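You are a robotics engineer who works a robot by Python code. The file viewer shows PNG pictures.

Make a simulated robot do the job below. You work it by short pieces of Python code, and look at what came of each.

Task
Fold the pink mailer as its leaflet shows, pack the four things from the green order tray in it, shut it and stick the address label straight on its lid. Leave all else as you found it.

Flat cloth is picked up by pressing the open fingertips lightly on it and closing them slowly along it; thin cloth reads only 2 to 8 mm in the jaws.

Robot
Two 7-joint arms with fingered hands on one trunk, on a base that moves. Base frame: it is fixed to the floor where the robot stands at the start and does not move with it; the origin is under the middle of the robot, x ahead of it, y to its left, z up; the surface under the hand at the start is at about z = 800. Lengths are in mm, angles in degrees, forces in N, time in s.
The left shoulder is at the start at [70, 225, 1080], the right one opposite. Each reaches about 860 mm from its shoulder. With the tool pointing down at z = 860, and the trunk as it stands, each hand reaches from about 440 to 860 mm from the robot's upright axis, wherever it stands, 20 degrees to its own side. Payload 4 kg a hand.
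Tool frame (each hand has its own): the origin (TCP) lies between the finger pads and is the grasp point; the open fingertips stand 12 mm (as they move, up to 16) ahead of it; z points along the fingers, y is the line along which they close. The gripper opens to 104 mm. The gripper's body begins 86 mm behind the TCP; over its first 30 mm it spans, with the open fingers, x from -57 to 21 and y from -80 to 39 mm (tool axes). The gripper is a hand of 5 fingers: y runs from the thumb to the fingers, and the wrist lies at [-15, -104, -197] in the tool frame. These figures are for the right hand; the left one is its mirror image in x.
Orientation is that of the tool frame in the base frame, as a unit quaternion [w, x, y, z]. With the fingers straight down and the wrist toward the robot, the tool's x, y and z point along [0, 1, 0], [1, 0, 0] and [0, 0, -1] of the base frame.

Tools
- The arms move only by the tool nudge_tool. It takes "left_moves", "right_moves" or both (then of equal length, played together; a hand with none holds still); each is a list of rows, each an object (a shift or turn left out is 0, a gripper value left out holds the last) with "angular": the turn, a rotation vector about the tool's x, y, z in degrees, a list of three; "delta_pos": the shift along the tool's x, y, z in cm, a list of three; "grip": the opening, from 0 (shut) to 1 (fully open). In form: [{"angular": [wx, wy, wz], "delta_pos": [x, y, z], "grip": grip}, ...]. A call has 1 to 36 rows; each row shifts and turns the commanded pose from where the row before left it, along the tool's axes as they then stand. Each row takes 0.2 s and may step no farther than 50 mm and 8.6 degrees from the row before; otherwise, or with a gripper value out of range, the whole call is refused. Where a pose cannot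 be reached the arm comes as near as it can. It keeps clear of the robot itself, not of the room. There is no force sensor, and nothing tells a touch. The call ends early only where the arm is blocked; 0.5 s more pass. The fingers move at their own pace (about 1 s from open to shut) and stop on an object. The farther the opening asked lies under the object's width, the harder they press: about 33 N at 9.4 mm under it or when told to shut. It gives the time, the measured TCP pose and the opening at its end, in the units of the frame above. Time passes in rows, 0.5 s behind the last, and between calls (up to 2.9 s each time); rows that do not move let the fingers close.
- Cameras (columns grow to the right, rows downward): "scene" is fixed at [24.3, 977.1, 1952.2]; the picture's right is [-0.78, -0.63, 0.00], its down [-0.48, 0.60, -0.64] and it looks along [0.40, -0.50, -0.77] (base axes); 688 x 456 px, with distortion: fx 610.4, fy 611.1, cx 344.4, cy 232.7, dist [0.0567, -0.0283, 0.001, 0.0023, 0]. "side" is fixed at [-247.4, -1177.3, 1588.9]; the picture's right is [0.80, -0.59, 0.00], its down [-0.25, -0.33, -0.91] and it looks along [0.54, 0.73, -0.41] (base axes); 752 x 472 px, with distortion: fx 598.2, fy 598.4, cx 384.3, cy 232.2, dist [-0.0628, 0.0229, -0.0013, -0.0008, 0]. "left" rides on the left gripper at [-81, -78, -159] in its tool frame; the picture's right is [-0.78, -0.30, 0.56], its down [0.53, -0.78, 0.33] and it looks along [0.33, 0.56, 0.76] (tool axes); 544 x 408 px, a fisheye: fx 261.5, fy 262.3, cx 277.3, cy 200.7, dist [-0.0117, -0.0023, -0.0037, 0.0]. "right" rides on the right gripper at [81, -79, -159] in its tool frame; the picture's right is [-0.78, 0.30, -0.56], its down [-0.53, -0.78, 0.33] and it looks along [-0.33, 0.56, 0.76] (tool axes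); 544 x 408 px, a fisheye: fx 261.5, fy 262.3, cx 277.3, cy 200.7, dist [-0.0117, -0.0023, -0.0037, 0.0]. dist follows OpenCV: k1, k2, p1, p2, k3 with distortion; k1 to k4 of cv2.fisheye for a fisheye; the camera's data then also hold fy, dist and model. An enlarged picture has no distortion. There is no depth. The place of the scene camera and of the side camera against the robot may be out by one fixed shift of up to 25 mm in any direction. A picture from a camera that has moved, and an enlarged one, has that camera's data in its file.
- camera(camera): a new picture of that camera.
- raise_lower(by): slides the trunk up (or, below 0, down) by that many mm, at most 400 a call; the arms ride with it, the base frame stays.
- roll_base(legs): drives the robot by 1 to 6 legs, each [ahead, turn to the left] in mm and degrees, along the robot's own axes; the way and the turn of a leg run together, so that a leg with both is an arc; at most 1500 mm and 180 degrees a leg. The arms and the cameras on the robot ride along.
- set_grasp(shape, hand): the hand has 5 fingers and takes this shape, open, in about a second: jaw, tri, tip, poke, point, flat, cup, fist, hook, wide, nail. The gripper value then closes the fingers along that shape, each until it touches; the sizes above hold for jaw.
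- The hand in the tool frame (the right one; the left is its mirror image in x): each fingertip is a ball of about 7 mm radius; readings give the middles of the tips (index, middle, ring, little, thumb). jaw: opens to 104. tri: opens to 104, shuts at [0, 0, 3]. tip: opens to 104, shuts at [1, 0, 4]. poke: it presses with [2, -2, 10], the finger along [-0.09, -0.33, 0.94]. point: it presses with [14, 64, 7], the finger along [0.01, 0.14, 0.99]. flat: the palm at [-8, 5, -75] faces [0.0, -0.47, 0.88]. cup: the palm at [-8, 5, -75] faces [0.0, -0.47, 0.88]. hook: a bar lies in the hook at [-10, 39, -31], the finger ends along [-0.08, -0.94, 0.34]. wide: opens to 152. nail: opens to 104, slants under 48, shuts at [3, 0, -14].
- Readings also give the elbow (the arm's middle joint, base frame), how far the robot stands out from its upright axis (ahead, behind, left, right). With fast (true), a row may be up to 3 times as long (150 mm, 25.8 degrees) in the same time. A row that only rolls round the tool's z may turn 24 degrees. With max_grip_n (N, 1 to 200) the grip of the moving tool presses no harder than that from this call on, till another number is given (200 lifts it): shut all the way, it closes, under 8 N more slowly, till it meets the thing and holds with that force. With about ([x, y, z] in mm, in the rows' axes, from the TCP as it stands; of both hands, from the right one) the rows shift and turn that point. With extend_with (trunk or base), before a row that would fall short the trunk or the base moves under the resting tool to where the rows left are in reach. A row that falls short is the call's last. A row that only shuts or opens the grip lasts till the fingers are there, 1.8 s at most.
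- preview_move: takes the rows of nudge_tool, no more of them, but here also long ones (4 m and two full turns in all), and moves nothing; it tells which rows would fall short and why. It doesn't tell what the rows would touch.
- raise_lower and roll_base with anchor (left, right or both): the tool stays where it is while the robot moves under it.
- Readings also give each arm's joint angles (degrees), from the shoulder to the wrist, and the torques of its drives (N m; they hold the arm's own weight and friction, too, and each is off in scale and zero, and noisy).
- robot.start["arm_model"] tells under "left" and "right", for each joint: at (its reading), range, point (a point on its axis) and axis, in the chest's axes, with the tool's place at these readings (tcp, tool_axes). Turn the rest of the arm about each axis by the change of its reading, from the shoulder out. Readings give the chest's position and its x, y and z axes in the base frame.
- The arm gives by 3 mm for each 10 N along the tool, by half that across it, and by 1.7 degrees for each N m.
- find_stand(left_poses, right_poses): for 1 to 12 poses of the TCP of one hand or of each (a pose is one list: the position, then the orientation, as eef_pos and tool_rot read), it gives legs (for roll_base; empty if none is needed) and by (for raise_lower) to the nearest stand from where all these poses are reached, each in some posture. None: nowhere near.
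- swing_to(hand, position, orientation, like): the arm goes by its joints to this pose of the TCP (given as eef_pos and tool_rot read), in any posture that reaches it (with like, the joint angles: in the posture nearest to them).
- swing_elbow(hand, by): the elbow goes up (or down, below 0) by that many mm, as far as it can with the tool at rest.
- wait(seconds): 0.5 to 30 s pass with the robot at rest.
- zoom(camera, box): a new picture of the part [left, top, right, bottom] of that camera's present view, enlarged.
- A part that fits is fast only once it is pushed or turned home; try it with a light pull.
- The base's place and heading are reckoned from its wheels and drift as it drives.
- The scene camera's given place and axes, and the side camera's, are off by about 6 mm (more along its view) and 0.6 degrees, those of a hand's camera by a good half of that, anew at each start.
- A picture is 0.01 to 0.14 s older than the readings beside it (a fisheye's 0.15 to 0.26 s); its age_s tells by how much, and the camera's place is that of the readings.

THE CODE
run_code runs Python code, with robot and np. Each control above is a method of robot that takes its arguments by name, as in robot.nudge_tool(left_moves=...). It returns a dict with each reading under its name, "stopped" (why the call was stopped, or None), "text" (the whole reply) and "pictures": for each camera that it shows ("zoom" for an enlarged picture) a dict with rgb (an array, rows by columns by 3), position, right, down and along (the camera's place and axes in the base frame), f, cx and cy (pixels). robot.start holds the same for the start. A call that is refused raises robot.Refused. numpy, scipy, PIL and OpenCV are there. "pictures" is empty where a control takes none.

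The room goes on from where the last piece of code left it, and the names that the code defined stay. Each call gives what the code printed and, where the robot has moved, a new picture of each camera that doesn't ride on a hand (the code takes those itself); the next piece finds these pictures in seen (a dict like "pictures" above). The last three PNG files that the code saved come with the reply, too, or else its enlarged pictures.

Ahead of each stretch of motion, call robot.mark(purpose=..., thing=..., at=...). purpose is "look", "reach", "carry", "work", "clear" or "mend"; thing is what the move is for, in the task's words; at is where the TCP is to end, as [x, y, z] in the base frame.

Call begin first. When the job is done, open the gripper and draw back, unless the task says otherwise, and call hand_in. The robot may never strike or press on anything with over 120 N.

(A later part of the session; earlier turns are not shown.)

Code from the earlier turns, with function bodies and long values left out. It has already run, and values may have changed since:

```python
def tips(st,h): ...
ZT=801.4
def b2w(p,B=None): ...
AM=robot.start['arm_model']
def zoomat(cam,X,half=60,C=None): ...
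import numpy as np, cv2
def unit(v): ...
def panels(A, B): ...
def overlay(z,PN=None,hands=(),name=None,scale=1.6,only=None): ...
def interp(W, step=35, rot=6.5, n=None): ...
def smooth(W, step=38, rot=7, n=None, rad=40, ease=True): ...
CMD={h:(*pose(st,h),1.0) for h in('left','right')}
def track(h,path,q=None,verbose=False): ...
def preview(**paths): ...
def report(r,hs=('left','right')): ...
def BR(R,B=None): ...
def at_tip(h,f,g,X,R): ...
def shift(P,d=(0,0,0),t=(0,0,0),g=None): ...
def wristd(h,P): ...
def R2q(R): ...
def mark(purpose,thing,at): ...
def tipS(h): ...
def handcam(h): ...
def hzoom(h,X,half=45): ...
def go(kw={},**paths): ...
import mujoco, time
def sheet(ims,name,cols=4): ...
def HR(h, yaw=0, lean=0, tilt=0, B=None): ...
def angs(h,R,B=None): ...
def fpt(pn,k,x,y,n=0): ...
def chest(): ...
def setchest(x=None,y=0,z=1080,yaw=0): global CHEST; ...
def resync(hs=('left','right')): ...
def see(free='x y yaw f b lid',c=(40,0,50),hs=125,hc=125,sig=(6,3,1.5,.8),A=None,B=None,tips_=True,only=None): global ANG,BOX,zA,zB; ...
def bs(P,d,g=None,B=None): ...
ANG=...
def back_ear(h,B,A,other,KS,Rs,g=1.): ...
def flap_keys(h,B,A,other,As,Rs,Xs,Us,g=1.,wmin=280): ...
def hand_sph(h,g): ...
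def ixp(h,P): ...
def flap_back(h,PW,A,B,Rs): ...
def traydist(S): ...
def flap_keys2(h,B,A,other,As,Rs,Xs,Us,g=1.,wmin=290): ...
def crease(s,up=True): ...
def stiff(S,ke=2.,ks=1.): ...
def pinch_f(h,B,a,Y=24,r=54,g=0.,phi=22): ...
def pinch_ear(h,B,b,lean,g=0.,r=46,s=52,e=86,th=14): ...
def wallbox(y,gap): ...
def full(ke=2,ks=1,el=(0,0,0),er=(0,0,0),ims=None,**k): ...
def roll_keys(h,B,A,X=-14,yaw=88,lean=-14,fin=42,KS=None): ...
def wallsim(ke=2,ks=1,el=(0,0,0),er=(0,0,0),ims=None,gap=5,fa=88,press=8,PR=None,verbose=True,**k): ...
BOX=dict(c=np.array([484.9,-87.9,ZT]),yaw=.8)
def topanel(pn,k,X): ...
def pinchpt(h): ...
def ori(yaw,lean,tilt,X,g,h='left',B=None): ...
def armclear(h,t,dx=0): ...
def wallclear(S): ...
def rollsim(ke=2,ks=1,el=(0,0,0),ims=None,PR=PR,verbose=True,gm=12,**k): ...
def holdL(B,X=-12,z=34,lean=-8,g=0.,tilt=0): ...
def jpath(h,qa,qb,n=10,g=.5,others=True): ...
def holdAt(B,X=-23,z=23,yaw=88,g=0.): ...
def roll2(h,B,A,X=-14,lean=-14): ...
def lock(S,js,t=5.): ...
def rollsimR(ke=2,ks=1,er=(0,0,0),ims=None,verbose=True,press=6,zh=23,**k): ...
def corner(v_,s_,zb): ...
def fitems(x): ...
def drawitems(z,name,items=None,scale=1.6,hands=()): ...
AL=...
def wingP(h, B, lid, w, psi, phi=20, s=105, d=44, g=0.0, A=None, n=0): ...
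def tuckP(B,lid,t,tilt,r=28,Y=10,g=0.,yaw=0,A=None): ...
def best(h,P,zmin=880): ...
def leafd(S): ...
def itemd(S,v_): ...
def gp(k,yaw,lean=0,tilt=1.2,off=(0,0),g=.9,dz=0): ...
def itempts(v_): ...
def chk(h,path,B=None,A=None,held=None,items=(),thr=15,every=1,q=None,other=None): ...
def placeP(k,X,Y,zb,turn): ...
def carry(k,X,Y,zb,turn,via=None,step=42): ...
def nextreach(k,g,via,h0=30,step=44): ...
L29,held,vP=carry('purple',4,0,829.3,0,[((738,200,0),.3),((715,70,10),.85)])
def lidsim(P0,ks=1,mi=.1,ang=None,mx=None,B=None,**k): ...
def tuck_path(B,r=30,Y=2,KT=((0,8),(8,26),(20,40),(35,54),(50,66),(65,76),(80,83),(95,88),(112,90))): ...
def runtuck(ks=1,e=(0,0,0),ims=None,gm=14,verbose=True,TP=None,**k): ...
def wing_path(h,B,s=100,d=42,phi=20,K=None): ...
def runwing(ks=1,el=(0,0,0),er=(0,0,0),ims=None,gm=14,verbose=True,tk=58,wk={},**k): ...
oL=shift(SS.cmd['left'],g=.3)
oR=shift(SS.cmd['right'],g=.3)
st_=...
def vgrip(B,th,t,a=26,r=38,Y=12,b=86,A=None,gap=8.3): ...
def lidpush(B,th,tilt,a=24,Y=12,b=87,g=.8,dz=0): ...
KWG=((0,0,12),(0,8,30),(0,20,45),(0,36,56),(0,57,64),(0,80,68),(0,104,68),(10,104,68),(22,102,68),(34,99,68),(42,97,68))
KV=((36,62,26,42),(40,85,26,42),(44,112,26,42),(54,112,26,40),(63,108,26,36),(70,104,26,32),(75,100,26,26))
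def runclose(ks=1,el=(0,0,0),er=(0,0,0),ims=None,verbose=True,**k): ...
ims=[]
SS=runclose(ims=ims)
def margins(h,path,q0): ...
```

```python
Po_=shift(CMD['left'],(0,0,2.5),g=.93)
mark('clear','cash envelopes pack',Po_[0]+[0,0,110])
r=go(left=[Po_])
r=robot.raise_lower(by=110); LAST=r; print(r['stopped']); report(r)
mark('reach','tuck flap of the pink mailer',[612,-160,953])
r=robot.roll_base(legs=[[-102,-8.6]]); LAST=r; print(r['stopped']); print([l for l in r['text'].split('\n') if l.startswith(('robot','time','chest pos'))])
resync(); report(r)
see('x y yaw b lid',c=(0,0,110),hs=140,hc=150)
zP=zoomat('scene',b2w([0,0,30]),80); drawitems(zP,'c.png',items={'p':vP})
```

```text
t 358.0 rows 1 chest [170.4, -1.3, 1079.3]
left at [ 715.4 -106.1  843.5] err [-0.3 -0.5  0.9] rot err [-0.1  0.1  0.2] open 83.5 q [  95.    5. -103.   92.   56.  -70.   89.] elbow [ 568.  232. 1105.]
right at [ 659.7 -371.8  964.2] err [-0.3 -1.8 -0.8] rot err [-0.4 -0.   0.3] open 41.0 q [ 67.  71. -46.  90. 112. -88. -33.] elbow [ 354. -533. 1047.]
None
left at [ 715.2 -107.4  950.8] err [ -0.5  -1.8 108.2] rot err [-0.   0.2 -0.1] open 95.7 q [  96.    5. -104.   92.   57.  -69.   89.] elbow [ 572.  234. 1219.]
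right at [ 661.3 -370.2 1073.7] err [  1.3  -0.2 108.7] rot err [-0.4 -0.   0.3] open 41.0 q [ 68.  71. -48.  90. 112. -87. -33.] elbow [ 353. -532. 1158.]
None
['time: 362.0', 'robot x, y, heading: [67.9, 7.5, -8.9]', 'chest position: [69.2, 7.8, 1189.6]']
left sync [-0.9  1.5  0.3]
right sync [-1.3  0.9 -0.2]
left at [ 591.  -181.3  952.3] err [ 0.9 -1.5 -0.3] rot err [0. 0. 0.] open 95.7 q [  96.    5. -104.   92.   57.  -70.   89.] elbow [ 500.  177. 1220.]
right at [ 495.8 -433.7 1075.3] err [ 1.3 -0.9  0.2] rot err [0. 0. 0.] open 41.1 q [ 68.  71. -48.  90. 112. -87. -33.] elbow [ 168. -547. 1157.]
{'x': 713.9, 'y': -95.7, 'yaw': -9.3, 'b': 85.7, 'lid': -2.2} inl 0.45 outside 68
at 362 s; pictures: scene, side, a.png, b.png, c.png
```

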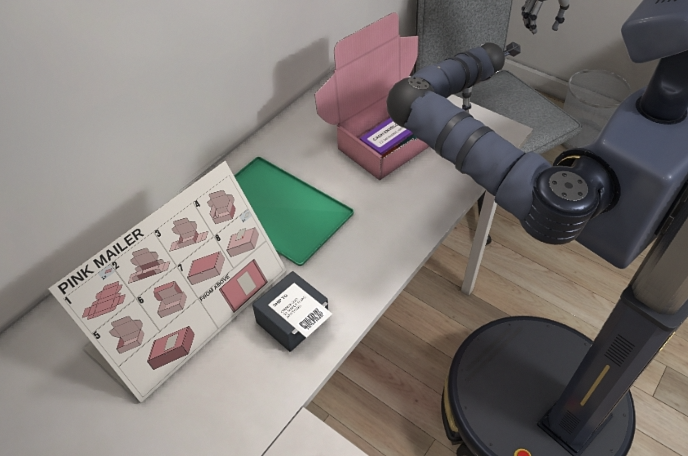

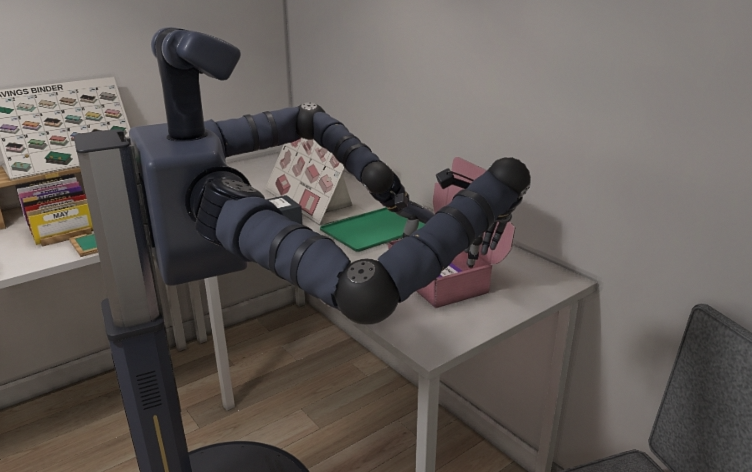

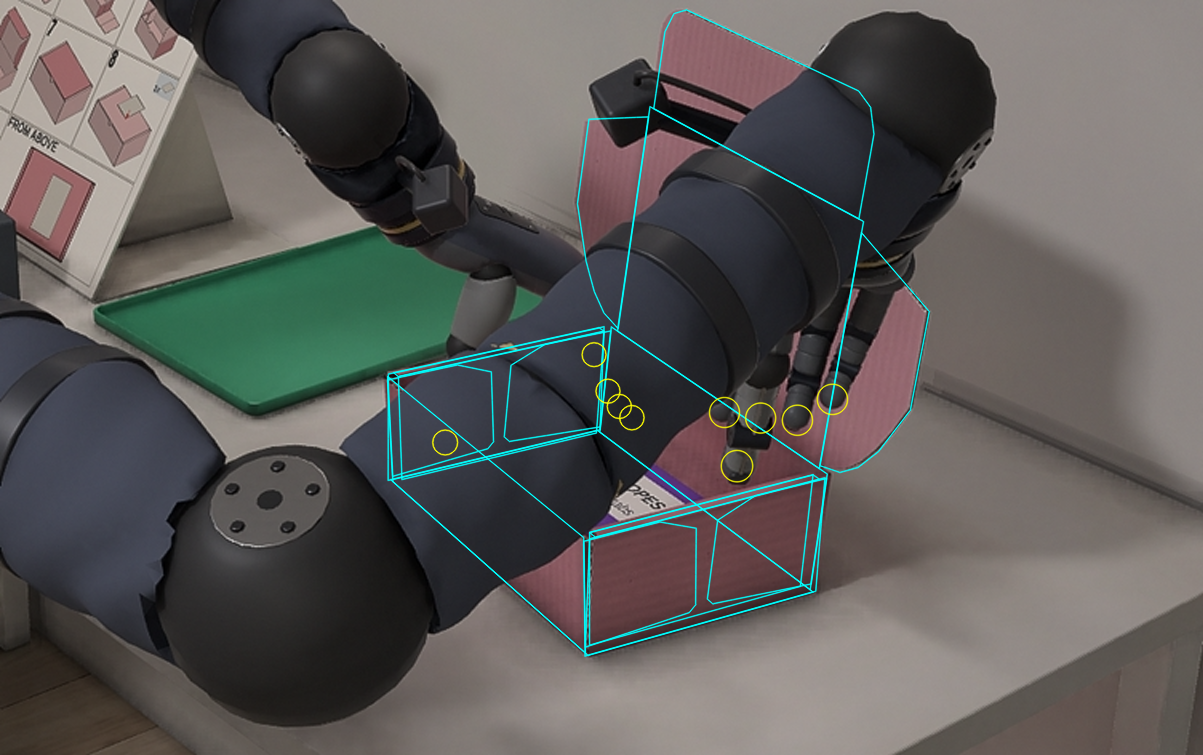

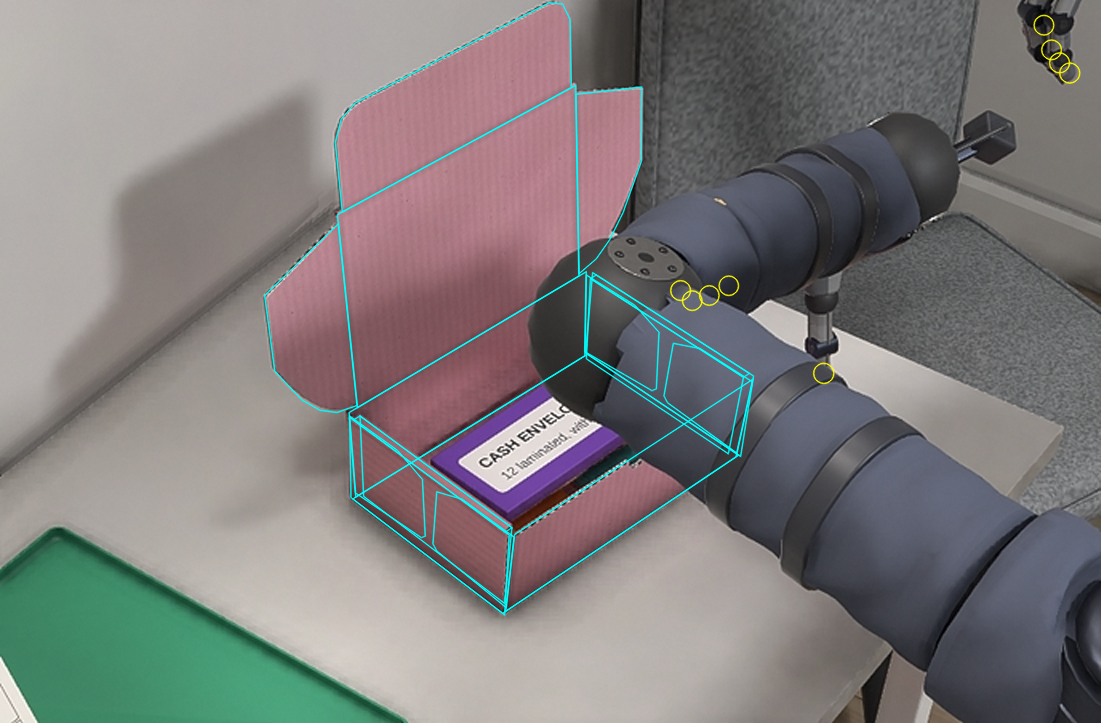

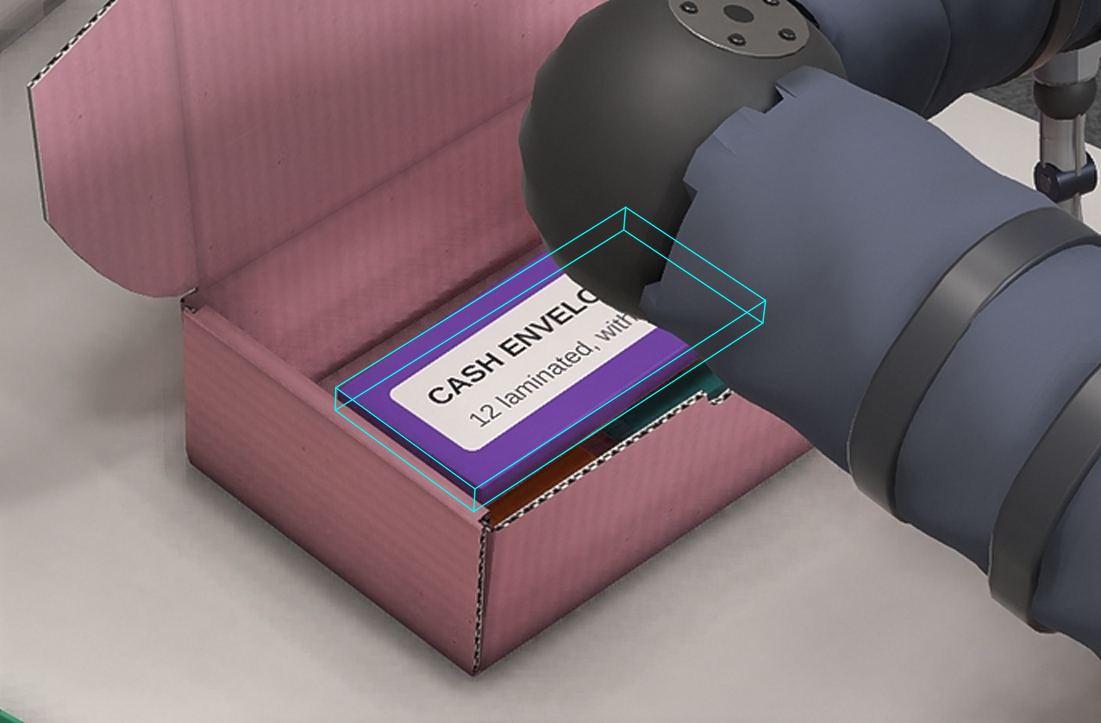

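```python
import inspect
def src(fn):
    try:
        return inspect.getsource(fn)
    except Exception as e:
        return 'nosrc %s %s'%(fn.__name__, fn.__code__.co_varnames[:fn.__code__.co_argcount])
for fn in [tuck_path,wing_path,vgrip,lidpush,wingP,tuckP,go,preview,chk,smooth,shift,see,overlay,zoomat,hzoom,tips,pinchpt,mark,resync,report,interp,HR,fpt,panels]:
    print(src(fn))
print(KWG); print(KV); print(BOX, ANG, AL)
```

```text
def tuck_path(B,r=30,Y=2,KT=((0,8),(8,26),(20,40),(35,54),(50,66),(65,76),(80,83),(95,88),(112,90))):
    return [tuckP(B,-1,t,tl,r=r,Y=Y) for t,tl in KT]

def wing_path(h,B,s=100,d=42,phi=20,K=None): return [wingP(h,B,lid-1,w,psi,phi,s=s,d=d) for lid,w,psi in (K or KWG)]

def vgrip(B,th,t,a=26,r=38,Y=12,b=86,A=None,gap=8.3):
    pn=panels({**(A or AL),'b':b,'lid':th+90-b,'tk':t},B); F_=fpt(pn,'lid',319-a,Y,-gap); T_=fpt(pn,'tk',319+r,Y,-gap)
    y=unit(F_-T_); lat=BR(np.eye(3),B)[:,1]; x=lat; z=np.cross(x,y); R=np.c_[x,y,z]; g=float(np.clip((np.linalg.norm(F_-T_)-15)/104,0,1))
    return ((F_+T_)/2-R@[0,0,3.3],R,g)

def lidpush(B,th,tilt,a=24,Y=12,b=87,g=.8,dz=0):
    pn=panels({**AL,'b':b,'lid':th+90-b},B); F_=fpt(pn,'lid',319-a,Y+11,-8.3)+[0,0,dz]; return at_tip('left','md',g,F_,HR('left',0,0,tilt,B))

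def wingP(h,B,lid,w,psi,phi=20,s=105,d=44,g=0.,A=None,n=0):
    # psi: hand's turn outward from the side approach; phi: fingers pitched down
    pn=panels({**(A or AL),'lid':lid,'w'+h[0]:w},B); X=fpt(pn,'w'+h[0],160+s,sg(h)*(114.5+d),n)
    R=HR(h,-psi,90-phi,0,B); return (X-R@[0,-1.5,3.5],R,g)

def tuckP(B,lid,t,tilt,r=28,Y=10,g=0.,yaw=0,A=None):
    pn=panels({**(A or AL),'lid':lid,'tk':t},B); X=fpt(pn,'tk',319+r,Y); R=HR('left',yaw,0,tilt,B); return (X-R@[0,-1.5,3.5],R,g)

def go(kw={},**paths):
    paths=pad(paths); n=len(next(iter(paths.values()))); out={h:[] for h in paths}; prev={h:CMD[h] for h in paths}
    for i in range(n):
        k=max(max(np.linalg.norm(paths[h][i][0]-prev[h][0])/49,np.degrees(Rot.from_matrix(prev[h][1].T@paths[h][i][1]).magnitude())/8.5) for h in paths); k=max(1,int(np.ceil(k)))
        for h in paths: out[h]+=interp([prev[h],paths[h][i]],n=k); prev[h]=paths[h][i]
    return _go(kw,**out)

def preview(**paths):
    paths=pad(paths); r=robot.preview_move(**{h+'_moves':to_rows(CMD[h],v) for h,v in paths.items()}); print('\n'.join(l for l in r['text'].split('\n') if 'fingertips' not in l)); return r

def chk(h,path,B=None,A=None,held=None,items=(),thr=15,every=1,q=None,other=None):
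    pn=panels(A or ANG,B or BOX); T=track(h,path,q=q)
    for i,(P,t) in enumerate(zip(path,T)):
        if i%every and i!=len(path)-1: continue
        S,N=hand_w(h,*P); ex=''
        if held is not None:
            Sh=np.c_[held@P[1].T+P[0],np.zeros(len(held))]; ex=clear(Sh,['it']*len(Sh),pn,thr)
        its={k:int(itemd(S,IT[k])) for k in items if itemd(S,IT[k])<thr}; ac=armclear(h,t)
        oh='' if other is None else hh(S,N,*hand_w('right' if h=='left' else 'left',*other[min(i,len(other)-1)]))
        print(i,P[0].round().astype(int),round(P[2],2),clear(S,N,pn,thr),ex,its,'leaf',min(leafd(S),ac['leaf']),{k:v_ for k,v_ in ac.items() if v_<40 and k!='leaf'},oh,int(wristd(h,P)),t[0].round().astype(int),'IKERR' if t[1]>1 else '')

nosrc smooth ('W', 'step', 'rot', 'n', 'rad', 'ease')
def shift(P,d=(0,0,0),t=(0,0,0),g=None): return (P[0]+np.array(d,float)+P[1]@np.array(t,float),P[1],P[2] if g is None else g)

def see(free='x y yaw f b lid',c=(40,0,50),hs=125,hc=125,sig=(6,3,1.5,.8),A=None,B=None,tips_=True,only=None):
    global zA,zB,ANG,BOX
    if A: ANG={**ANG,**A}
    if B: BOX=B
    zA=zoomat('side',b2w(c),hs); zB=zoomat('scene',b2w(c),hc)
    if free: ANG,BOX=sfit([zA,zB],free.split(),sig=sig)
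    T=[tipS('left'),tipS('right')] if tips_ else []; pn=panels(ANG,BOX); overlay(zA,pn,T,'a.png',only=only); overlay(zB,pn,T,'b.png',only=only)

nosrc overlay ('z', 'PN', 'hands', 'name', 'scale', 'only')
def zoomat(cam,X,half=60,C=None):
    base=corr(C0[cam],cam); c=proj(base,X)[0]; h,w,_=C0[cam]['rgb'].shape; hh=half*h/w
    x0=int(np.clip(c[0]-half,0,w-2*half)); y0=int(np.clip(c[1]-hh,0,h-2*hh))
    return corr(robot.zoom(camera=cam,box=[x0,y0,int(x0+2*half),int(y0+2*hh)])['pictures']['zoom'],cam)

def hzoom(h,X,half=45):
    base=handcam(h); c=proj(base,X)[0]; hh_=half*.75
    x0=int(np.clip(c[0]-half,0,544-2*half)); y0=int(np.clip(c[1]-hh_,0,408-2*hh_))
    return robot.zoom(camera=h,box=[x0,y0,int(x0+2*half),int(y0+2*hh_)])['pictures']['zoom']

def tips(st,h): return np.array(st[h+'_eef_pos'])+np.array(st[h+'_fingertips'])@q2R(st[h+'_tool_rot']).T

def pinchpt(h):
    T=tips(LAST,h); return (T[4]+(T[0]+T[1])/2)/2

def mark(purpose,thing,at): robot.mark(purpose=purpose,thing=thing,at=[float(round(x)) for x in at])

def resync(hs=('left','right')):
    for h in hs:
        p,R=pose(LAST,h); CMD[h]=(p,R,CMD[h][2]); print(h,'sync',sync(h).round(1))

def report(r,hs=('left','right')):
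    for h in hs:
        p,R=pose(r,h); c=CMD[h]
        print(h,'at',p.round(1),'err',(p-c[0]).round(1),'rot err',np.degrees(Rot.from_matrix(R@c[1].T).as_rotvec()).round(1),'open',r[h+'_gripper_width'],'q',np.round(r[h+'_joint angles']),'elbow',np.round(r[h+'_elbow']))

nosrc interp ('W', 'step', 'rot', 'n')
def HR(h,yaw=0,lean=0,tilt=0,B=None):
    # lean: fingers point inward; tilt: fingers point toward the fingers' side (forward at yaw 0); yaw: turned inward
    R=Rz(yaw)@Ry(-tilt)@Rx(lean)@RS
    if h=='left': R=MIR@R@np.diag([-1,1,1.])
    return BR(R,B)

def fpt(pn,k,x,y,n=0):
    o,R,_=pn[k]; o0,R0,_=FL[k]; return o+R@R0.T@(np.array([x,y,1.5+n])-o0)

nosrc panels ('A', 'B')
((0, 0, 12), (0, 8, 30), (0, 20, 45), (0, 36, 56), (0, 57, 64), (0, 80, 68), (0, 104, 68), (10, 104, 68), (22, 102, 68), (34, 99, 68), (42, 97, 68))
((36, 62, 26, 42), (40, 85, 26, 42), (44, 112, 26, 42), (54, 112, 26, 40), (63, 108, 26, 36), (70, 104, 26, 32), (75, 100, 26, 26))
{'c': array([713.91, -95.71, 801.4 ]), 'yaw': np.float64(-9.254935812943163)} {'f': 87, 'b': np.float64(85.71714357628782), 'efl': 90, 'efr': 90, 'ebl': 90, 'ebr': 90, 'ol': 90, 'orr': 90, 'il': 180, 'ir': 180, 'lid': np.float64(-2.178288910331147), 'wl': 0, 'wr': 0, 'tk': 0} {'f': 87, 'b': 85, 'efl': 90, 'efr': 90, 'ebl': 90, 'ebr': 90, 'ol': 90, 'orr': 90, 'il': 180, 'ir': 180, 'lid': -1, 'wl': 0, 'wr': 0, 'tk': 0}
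at 362 s; pictures: none, as the robot has not moved
```

```python
see(free='x y yaw b lid',c=(40,0,130),hs=135,hc=150)
print(BOX,ANG)
from PIL import Image
Image.fromarray(robot.camera(camera='left')['pictures']['left']['rgb']).resize((1088,816)).save('c.png')
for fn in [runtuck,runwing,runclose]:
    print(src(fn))
```

```text
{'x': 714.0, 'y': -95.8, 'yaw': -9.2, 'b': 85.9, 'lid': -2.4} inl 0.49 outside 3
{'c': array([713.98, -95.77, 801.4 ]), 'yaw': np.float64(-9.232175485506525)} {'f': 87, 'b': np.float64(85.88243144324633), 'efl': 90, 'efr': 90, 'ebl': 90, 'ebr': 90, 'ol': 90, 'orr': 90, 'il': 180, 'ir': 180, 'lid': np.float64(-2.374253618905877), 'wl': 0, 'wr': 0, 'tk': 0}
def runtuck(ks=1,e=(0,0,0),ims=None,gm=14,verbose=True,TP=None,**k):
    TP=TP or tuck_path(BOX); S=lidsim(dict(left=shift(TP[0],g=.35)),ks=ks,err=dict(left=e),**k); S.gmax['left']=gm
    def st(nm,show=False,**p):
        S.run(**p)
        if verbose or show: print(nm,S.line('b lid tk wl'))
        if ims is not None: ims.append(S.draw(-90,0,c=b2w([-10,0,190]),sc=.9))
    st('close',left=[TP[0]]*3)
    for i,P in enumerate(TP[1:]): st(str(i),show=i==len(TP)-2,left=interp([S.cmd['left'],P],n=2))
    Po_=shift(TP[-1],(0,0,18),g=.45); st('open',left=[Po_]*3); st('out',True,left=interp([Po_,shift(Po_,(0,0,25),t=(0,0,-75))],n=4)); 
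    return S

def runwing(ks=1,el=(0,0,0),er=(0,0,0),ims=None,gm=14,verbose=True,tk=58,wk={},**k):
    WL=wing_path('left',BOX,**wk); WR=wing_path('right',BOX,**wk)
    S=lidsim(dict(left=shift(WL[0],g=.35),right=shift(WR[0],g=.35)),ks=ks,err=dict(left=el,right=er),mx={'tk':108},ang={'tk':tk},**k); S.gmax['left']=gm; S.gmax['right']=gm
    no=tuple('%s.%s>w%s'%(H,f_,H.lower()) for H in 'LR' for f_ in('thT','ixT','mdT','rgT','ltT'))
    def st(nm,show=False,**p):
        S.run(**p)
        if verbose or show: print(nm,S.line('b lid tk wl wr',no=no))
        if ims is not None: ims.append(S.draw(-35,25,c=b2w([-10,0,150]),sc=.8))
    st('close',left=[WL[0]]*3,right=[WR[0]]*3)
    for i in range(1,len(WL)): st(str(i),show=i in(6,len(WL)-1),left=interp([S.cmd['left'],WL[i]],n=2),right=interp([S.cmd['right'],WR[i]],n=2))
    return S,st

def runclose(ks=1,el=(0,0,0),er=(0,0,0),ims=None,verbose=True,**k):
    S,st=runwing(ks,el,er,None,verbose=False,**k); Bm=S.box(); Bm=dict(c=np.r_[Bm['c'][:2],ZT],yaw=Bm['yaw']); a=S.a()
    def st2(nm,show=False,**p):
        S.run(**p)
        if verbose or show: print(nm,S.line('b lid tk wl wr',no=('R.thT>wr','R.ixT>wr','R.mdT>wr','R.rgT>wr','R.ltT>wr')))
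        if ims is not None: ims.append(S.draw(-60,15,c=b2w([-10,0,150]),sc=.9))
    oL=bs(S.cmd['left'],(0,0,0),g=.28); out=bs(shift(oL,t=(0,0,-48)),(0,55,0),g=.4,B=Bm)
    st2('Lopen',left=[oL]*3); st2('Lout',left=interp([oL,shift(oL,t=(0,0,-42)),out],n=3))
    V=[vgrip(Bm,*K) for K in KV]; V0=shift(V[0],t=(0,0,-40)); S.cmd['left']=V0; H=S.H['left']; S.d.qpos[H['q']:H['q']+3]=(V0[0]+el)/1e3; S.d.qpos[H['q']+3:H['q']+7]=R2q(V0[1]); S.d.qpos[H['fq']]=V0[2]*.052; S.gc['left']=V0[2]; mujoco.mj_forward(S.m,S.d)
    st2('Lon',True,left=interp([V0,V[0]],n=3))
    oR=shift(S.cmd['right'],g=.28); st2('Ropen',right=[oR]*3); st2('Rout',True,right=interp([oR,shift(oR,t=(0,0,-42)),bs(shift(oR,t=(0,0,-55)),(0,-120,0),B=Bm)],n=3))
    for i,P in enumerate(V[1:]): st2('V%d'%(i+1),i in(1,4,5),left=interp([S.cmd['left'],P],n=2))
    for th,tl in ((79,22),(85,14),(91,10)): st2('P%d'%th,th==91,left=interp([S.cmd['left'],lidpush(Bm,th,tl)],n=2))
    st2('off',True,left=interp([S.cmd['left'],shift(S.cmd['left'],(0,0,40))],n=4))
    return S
at 362 s; pictures: a.png, b.png, c.png
```

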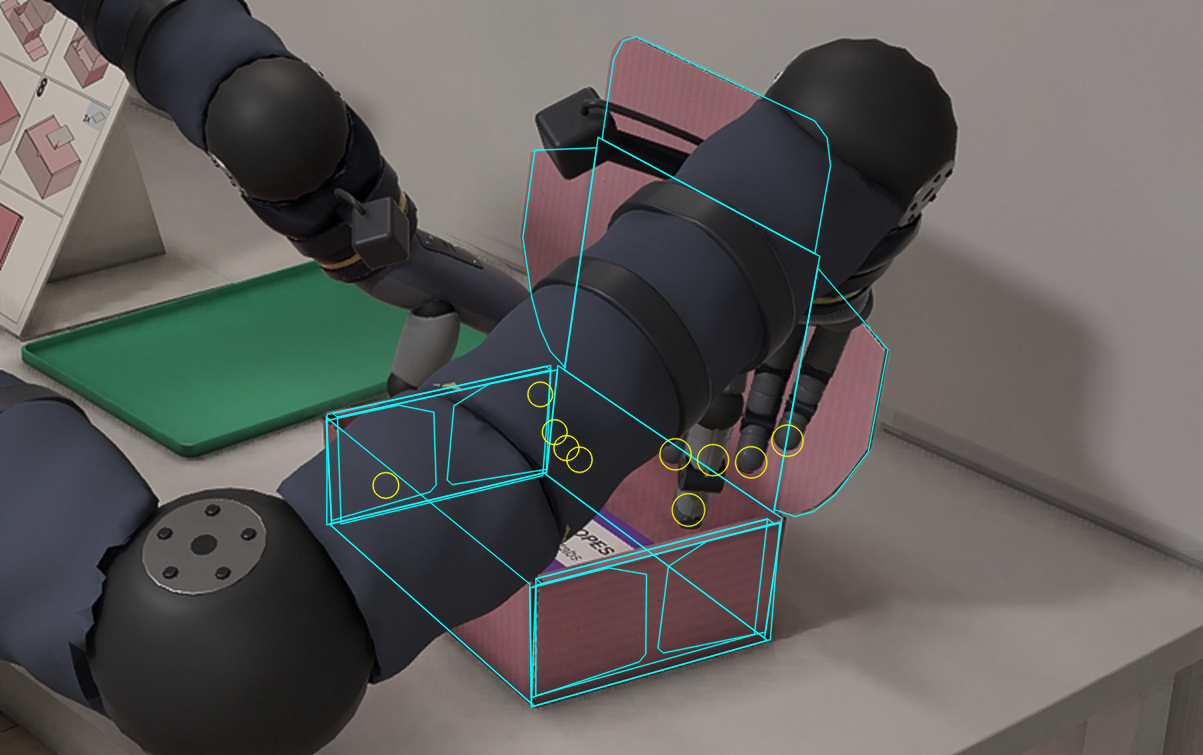

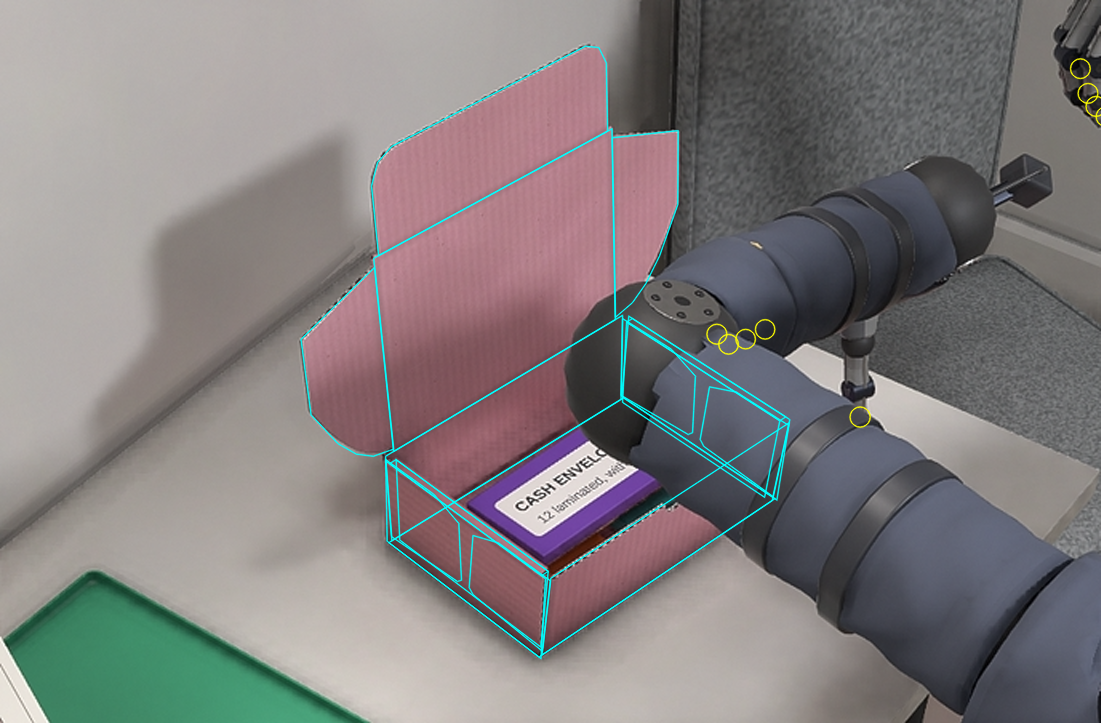

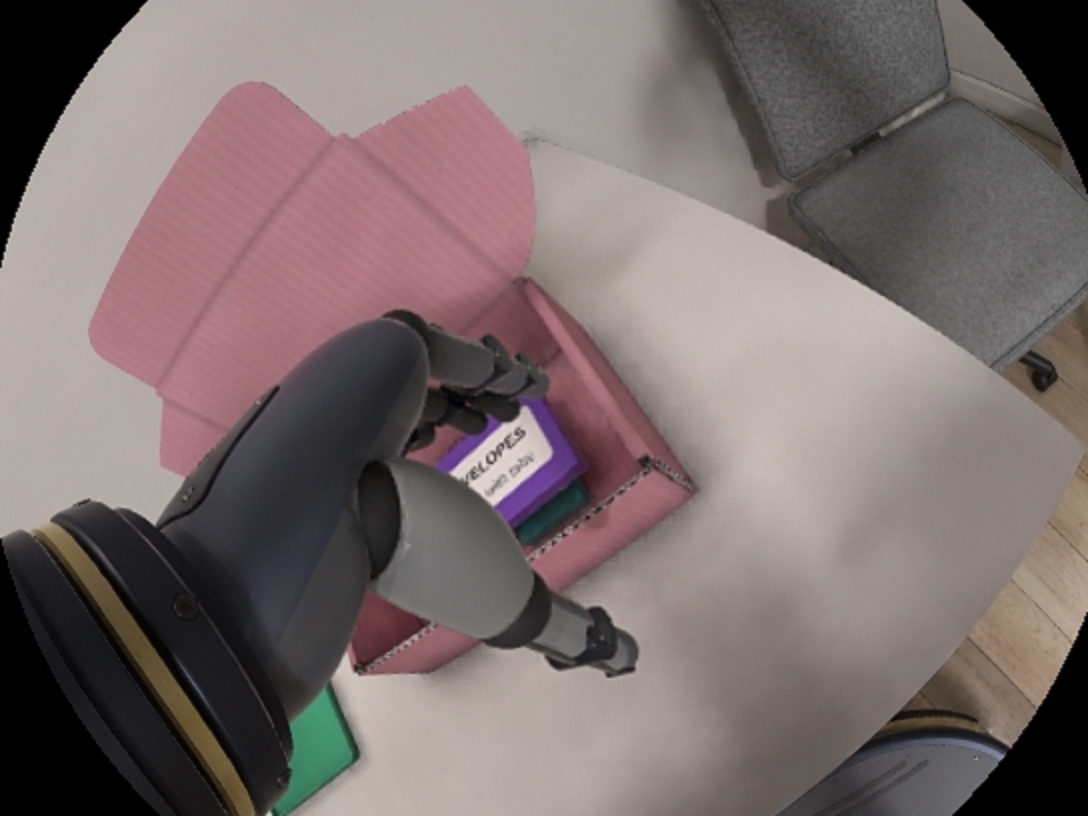

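```python
hc_=handcam('left'); overlay(hc_,panels(ANG,BOX),[],'c.png',2.2)
TP=tuck_path(BOX)
for P in TP: print(P[0].round(1),angs('left',P[1],BOX) if False else '')
pre=shift(TP[0],t=(0,0,-60),g=.4)
print(pre[0],CMD['left'][0])
mid=(np.array([655,-140,1130.]),interp([CMD['left'],pre],n=2)[0][1],.6)
path=smooth([CMD['left'],mid,bs(pre,(-8,0,12)),shift(TP[0],t=(0,0,-40),g=.4)],step=40,rot=8,rad=60)
chk('left',path,other=[CMD['right']]); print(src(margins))
```

```text
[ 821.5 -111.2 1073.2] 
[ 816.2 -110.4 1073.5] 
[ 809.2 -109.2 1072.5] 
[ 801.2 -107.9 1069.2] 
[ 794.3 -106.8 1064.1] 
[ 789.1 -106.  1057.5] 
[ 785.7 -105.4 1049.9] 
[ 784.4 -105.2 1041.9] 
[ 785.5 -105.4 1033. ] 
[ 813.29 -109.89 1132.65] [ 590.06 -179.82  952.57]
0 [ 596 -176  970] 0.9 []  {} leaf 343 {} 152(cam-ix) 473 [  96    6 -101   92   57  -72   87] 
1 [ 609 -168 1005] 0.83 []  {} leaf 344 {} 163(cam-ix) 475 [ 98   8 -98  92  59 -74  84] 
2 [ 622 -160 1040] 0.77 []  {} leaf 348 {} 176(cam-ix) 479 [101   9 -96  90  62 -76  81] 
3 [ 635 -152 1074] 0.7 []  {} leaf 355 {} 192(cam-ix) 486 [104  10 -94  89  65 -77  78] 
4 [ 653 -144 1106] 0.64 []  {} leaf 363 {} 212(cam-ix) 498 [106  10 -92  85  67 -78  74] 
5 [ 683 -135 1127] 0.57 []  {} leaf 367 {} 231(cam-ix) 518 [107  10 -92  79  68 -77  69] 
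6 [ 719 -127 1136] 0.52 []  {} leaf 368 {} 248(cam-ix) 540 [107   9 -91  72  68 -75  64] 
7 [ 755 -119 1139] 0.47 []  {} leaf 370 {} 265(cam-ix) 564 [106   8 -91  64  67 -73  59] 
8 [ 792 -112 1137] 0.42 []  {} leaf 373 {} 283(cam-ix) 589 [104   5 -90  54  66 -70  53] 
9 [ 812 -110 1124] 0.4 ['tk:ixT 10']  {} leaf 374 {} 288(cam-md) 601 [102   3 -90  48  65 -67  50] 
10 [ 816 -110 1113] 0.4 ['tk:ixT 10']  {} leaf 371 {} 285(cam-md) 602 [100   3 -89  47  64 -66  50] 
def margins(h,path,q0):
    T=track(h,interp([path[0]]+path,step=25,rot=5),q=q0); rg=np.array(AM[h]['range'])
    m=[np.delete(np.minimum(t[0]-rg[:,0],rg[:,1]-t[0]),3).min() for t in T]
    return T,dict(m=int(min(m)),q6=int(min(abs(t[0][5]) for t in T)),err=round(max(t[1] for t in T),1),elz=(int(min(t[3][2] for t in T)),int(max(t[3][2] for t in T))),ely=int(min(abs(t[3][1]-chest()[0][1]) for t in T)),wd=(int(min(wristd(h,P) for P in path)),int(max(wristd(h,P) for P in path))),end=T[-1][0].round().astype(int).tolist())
at 362 s; pictures: c.png
```

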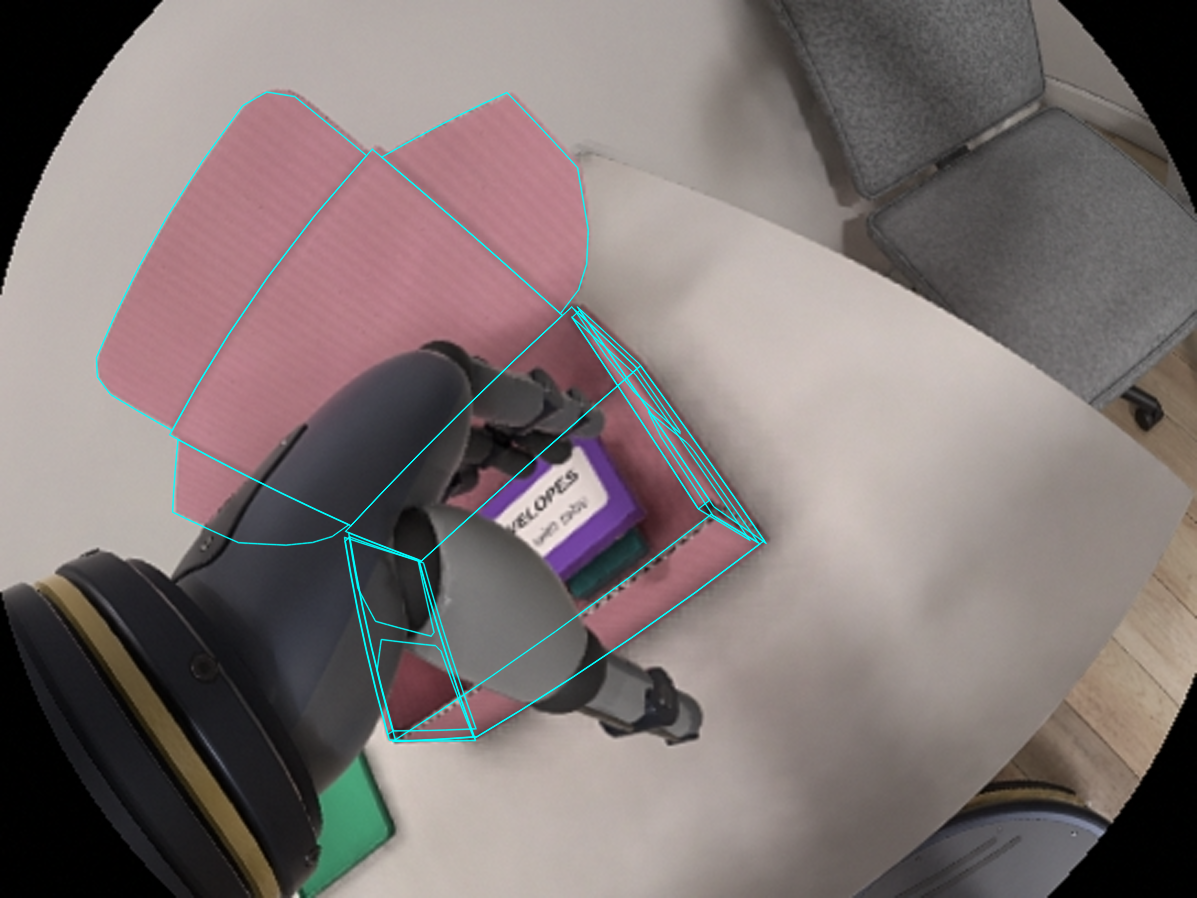

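```python
AL={**AL,'b':85.5,'lid':-1}
TP=tuck_path(BOX)
pre=shift(TP[0],t=(0,0,-60),g=.4)
path=smooth([CMD['left'],mid,bs(pre,(-8,0,14)),shift(TP[0],t=(0,0,-30),g=.4),shift(TP[0],g=.35)],step=40,rot=8,rad=60)
chk('left',path[-5:],other=[CMD['right']],q=track('left',path)[-6][0])
r=preview(left=path+TP)
print(margins('left',path+TP,np.array(LAST['left_joint angles']))[1])
```

```text
0 [ 750 -120 1140] 0.47 []  {} leaf 370 {} 264(cam-ix) 561 [106   8 -91  65  67 -73  59] 
1 [ 785 -113 1134] 0.43 []  {} leaf 371 {} 278(cam-ix) 583 [104   6 -91  56  66 -70  54] 
2 [ 812 -110 1110] 0.39 ['tk:ixT 5']  {} leaf 368 {} 282(cam-md) 598 [101   3 -91  49  64 -66  51] 
3 [ 818 -111 1084] 0.37 ['tk:ltT 9']  {} leaf 362 {} 274(cam-md) 599 [ 98   3 -90  49  62 -65  52] 
4 [ 819 -111 1073] 0.35 ['tk:ltT 11']  {} leaf 358 {} 270(cam-md) 600 [ 97   3 -90  49  61 -64  52] 
every row is in reach
{'m': 26, 'q6': 62, 'err': np.float64(0.0), 'elz': (1013, 1283), 'ely': 157, 'wd': (473, 600), 'end': [57, 9, -85, 63, -75, -74, 123]}
at 362 s; pictures: scene, side
```

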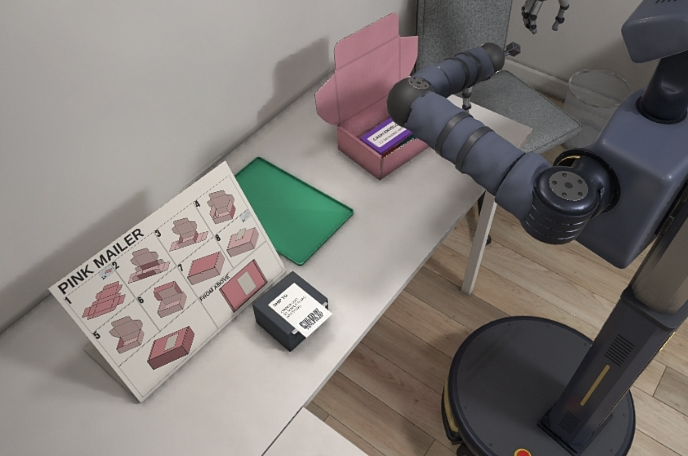

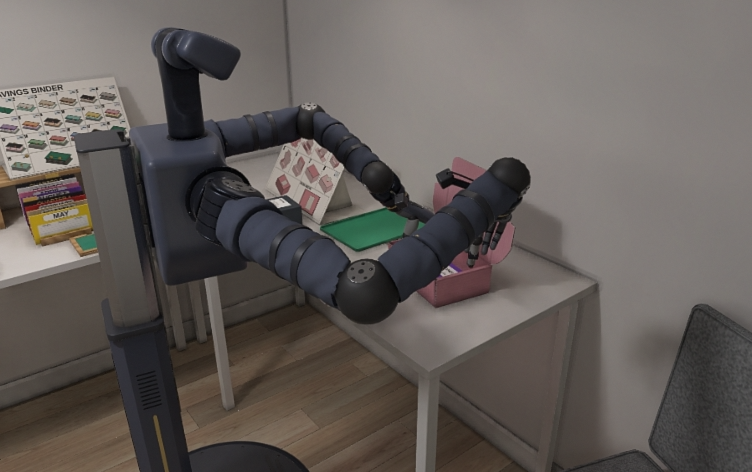

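```python
labScene=zoomat('scene',np.array([520,510,872.]),56)
path=smooth([CMD['left'],mid,bs(pre,(4,0,16),g=.45),shift(TP[0],t=(0,0,-30),g=.42),shift(TP[0],g=.35)],step=40,rot=8,rad=45)
chk('left',interp(path[-5:],step=12)[2:],q=track('left',path)[-6][0])
preview(left=path)
```

```text
0 [ 800 -113 1138] 0.46 []  {} leaf 378 {}  596 [104   3 -91  50  67 -69  51] 
1 [ 805 -112 1128] 0.44 ['tk:ixT 12']  {} leaf 375 {}  597 [102   3 -90  50  66 -68  51] 
2 [ 811 -111 1118] 0.43 ['tk:ixT 8']  {} leaf 371 {}  599 [101   3 -90  49  64 -67  50] 
3 [ 816 -110 1108] 0.41 ['tk:ixT 10']  {} leaf 369 {}  601 [100   3 -89  48  63 -66  50] 
4 [ 817 -110 1100] 0.4 ['tk:ltT 10']  {} leaf 365 {}  601 [ 99   3 -89  48  62 -66  51] 
5 [ 817 -111 1092] 0.39 ['tk:ltT 9']  {} leaf 362 {}  600 [ 98   3 -88  48  61 -66  51] 
6 [ 818 -111 1084] 0.37 ['tk:ltT 10']  {} leaf 359 {}  599 [ 97   3 -88  49  60 -66  51] 
7 [ 819 -111 1073] 0.35 ['tk:ltT 11']  {} leaf 356 {}  600 [ 96   3 -87  49  58 -65  52] 
every row is in reach
at 362 s; pictures: scene, side, 687_zoom.png
```

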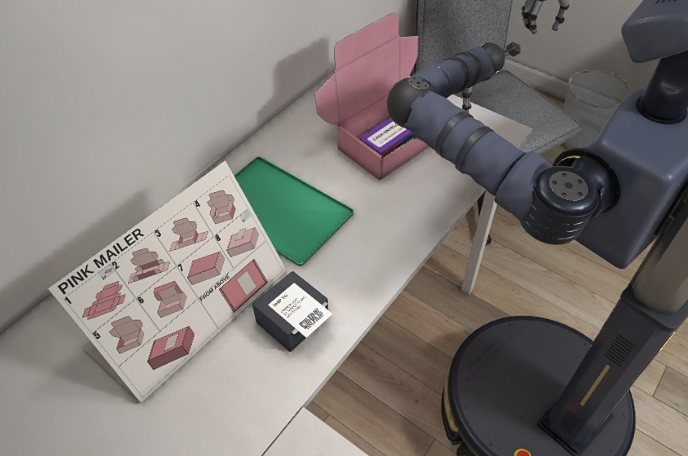

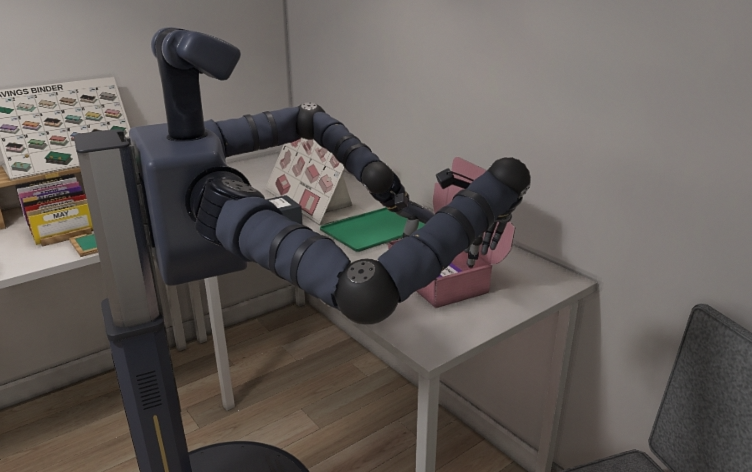

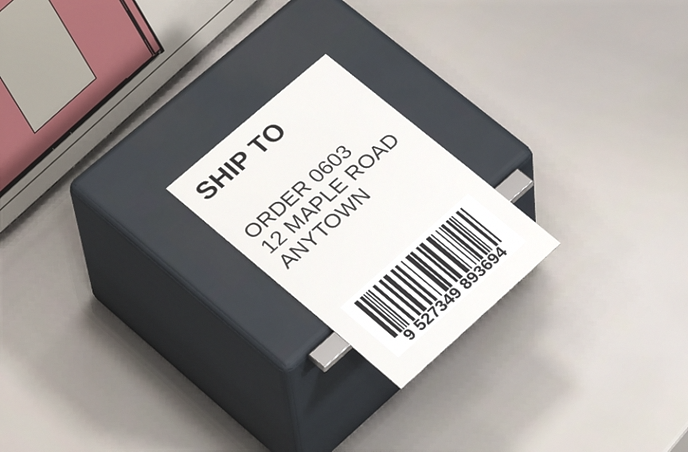

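```python
mark('reach','pink mailer tuck flap',path[-1][0])
r=go(left=path,kw=dict(max_grip_n=14))
see(free='',c=(80,0,220),hs=90,hc=100)
overlay(handcam('left'),panels(ANG,BOX),[tipS('left')],'c.png',2)
```

```text
t 365.1 rows 13 chest [68.4, 8.8, 1190.0]
left at [ 817.8 -110.3 1073.2] err [-1.4  0.6 -0.3] rot err [ 0.1  0.1 -0.2] open 36.8 q [100.   3. -97.  48.  67. -61.  53.] elbow [ 493.  163. 1244.]
right at [ 494.1 -432.7 1075.5] err [-0.4  0.1  0.4] rot err [0. 0. 0.] open 41.1 q [ 68.  72. -48.  90. 112. -87. -33.] elbow [ 168. -546. 1160.]
at 365 s; pictures: scene, side, a.png, b.png, c.png
```

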